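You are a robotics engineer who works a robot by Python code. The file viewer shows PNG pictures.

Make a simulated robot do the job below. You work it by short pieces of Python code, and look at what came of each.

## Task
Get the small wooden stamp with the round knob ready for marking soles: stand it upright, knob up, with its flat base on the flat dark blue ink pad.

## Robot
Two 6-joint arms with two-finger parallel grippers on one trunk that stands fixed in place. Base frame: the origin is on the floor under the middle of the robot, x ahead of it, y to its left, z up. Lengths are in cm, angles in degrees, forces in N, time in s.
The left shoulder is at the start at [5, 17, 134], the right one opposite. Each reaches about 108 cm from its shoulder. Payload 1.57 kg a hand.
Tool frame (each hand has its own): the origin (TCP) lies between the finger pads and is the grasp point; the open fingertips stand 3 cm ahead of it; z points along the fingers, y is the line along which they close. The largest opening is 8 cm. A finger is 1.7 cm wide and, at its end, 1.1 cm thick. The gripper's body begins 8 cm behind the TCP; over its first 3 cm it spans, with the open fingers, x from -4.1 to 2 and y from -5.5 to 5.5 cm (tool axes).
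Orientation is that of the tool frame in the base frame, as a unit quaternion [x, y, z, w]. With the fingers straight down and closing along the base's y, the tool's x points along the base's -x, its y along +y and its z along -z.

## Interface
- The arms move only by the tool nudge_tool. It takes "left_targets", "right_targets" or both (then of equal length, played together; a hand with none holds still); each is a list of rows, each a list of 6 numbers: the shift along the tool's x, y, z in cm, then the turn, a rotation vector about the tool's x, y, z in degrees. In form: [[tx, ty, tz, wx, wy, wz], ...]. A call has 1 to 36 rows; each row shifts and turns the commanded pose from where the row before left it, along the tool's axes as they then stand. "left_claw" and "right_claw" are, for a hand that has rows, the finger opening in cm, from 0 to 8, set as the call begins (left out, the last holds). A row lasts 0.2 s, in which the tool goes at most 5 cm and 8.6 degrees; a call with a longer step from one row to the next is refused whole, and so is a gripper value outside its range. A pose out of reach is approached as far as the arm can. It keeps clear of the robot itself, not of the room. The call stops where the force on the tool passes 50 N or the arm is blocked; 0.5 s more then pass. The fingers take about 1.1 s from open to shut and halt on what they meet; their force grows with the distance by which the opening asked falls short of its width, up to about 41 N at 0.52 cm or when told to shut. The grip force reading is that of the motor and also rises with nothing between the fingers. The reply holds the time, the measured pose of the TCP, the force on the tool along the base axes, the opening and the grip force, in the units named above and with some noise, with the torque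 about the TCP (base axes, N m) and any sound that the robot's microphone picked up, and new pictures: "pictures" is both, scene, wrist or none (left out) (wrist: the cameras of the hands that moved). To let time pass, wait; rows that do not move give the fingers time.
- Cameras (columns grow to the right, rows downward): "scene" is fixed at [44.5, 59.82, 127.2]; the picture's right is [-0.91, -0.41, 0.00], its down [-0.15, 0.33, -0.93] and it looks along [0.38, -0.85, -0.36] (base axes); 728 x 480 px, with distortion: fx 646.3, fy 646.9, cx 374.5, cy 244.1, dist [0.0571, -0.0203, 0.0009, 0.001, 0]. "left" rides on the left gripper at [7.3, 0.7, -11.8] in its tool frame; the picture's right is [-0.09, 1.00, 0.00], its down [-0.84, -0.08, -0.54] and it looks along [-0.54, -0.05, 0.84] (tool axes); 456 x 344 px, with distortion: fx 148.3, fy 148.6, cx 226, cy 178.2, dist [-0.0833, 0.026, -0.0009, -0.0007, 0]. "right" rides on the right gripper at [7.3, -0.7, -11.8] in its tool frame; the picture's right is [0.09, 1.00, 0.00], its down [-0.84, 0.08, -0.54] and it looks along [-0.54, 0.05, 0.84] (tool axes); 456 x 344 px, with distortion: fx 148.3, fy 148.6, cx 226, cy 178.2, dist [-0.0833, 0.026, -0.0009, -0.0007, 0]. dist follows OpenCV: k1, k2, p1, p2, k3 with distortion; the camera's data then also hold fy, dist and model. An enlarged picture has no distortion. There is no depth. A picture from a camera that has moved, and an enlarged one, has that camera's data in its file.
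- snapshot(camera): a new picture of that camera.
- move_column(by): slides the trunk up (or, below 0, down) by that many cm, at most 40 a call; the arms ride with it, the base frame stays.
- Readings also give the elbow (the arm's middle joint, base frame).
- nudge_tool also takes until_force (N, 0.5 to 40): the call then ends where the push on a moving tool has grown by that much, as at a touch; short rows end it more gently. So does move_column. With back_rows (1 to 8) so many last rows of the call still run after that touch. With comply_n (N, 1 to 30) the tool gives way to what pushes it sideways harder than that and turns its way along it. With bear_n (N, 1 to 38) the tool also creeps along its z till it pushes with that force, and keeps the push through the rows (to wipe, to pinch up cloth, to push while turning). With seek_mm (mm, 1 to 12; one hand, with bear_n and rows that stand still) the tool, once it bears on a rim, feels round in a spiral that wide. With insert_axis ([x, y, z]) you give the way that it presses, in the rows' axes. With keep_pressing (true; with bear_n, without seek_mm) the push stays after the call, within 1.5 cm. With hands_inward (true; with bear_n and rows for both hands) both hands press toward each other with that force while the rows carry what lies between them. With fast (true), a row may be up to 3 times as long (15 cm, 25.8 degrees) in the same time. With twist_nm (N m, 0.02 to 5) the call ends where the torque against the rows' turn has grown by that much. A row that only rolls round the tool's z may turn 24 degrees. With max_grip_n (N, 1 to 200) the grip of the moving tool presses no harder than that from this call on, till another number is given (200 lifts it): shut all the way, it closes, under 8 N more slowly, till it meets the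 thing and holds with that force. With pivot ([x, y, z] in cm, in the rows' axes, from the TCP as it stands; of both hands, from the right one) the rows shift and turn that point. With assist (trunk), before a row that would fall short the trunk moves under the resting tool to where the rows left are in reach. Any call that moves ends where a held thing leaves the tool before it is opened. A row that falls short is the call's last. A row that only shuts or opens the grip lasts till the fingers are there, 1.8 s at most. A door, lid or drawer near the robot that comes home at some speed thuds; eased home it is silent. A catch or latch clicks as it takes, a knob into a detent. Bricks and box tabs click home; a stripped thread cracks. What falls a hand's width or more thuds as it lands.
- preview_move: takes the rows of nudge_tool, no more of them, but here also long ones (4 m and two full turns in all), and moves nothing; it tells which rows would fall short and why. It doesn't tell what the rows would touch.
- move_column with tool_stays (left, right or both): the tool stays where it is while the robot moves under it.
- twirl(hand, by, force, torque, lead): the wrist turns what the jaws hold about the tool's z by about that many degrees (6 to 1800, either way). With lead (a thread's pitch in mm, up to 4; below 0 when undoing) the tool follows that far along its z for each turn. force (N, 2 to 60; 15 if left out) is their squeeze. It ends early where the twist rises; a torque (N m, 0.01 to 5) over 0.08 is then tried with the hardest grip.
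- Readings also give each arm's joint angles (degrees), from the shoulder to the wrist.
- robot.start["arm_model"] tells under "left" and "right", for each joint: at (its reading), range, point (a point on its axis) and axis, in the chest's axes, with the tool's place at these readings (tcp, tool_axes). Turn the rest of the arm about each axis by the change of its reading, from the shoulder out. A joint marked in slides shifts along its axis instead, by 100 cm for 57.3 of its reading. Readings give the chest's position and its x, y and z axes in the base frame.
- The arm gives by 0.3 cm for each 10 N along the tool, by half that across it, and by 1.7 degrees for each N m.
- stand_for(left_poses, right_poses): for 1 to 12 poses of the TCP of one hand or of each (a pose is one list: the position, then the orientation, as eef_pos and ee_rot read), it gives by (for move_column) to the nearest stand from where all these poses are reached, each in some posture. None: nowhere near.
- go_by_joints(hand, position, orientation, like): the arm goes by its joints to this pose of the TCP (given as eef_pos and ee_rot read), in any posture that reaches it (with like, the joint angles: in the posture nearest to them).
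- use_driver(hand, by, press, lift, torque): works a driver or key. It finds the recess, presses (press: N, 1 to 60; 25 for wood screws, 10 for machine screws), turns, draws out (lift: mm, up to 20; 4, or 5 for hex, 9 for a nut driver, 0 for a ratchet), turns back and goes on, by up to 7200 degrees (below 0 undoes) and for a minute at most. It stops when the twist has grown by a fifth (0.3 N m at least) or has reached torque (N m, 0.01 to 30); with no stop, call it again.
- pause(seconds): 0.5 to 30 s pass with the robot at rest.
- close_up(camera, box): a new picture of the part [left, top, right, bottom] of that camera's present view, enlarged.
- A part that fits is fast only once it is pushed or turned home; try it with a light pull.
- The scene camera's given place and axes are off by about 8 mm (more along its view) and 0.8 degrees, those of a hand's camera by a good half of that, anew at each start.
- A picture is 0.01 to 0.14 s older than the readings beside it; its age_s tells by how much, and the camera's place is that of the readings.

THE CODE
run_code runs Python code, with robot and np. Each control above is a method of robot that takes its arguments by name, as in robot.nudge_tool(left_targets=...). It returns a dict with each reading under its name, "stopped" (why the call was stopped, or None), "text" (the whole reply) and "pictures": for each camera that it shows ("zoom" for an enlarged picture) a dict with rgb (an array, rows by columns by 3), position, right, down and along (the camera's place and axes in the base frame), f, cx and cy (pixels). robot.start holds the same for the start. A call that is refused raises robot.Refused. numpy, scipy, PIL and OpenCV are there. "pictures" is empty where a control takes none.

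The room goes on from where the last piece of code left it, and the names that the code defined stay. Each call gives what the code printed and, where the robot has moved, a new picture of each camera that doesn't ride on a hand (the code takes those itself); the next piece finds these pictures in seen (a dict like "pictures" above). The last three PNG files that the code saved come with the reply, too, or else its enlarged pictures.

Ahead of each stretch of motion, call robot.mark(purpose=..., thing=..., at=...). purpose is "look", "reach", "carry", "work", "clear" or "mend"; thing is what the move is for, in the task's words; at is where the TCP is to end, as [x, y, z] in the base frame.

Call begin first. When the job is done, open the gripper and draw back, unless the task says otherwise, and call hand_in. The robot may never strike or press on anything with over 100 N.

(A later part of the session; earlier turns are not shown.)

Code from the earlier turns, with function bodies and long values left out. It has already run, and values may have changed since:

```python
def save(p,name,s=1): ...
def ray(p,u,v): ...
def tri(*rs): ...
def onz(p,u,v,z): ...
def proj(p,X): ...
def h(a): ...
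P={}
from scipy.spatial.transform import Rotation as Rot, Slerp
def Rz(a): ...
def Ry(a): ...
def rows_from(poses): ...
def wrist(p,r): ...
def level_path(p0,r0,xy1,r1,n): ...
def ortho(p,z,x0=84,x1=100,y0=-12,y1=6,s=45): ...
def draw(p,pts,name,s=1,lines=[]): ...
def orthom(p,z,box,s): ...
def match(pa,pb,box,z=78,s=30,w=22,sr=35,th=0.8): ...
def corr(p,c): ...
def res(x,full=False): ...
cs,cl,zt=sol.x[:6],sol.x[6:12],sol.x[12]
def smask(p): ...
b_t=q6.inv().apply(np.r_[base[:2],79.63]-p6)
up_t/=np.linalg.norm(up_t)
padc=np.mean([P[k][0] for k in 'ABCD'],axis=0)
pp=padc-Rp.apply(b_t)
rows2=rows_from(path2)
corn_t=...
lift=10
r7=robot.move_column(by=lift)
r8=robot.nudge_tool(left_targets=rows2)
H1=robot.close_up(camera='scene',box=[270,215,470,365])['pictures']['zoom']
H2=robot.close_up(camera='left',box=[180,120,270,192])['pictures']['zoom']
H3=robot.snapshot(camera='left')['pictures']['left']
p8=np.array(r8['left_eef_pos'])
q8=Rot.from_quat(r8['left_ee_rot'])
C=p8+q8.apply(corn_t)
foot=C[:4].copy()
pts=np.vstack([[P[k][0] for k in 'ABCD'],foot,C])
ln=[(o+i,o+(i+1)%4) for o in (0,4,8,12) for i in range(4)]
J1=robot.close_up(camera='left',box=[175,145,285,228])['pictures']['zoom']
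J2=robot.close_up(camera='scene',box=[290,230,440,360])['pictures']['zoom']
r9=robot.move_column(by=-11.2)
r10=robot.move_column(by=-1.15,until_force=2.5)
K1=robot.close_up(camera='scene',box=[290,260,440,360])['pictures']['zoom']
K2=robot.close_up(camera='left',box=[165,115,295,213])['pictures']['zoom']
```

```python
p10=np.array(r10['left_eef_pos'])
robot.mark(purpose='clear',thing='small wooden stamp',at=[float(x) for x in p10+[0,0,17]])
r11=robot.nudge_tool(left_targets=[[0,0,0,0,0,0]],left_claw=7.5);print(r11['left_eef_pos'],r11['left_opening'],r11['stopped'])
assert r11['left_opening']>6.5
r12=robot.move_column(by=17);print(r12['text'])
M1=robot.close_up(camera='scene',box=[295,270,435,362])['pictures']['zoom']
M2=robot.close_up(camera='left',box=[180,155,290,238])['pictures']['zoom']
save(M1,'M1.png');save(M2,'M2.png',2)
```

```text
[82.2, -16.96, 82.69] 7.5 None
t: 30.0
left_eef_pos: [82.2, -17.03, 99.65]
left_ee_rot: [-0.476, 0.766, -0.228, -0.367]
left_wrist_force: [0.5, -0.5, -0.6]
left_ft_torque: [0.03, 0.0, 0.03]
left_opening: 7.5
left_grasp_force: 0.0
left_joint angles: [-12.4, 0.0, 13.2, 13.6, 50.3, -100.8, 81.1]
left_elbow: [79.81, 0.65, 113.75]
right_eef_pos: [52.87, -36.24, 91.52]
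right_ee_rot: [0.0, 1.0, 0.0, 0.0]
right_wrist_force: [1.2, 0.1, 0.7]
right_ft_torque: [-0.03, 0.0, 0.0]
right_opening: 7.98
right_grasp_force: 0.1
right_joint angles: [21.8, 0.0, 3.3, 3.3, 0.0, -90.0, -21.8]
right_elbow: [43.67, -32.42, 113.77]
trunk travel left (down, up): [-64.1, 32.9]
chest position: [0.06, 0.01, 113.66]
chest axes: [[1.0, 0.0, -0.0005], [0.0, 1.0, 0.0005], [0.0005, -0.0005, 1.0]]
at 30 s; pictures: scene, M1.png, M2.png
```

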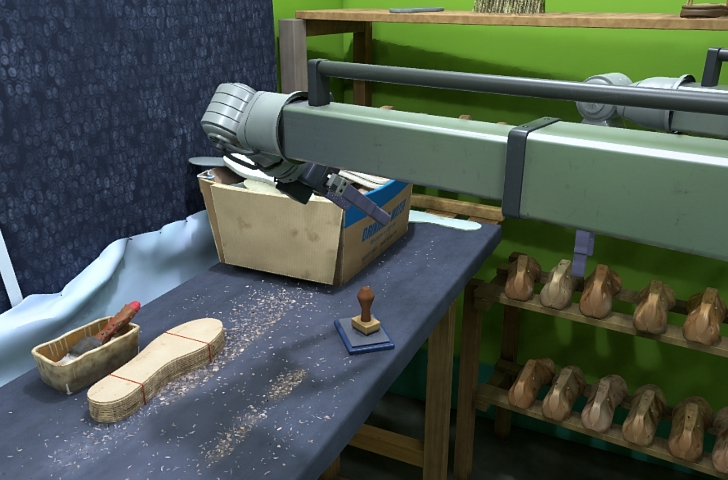

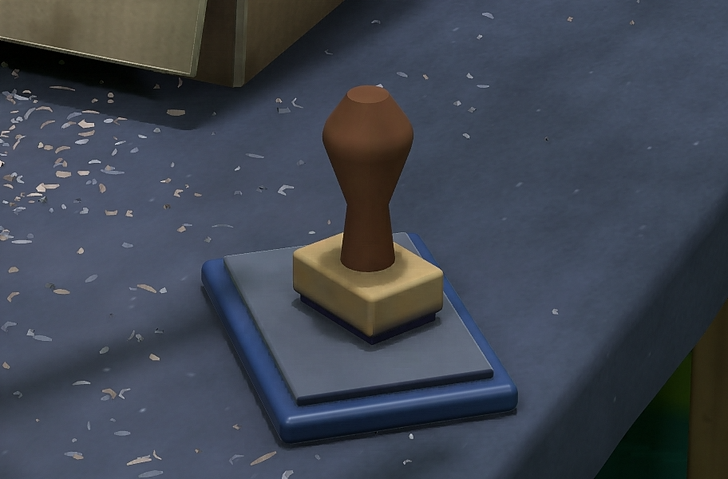

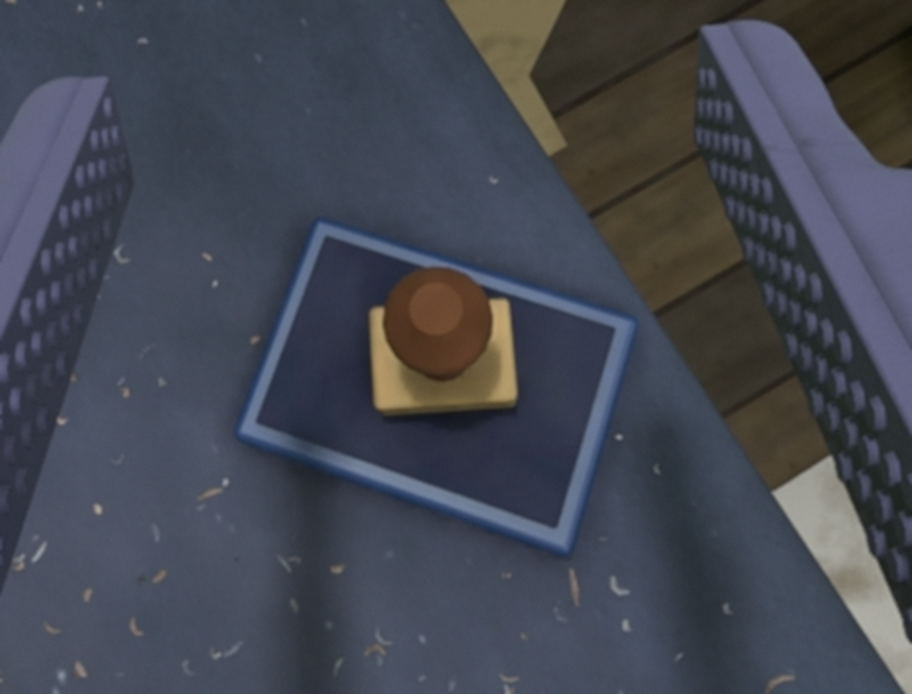

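Request:
hand_in()

```text
Handed in.
```

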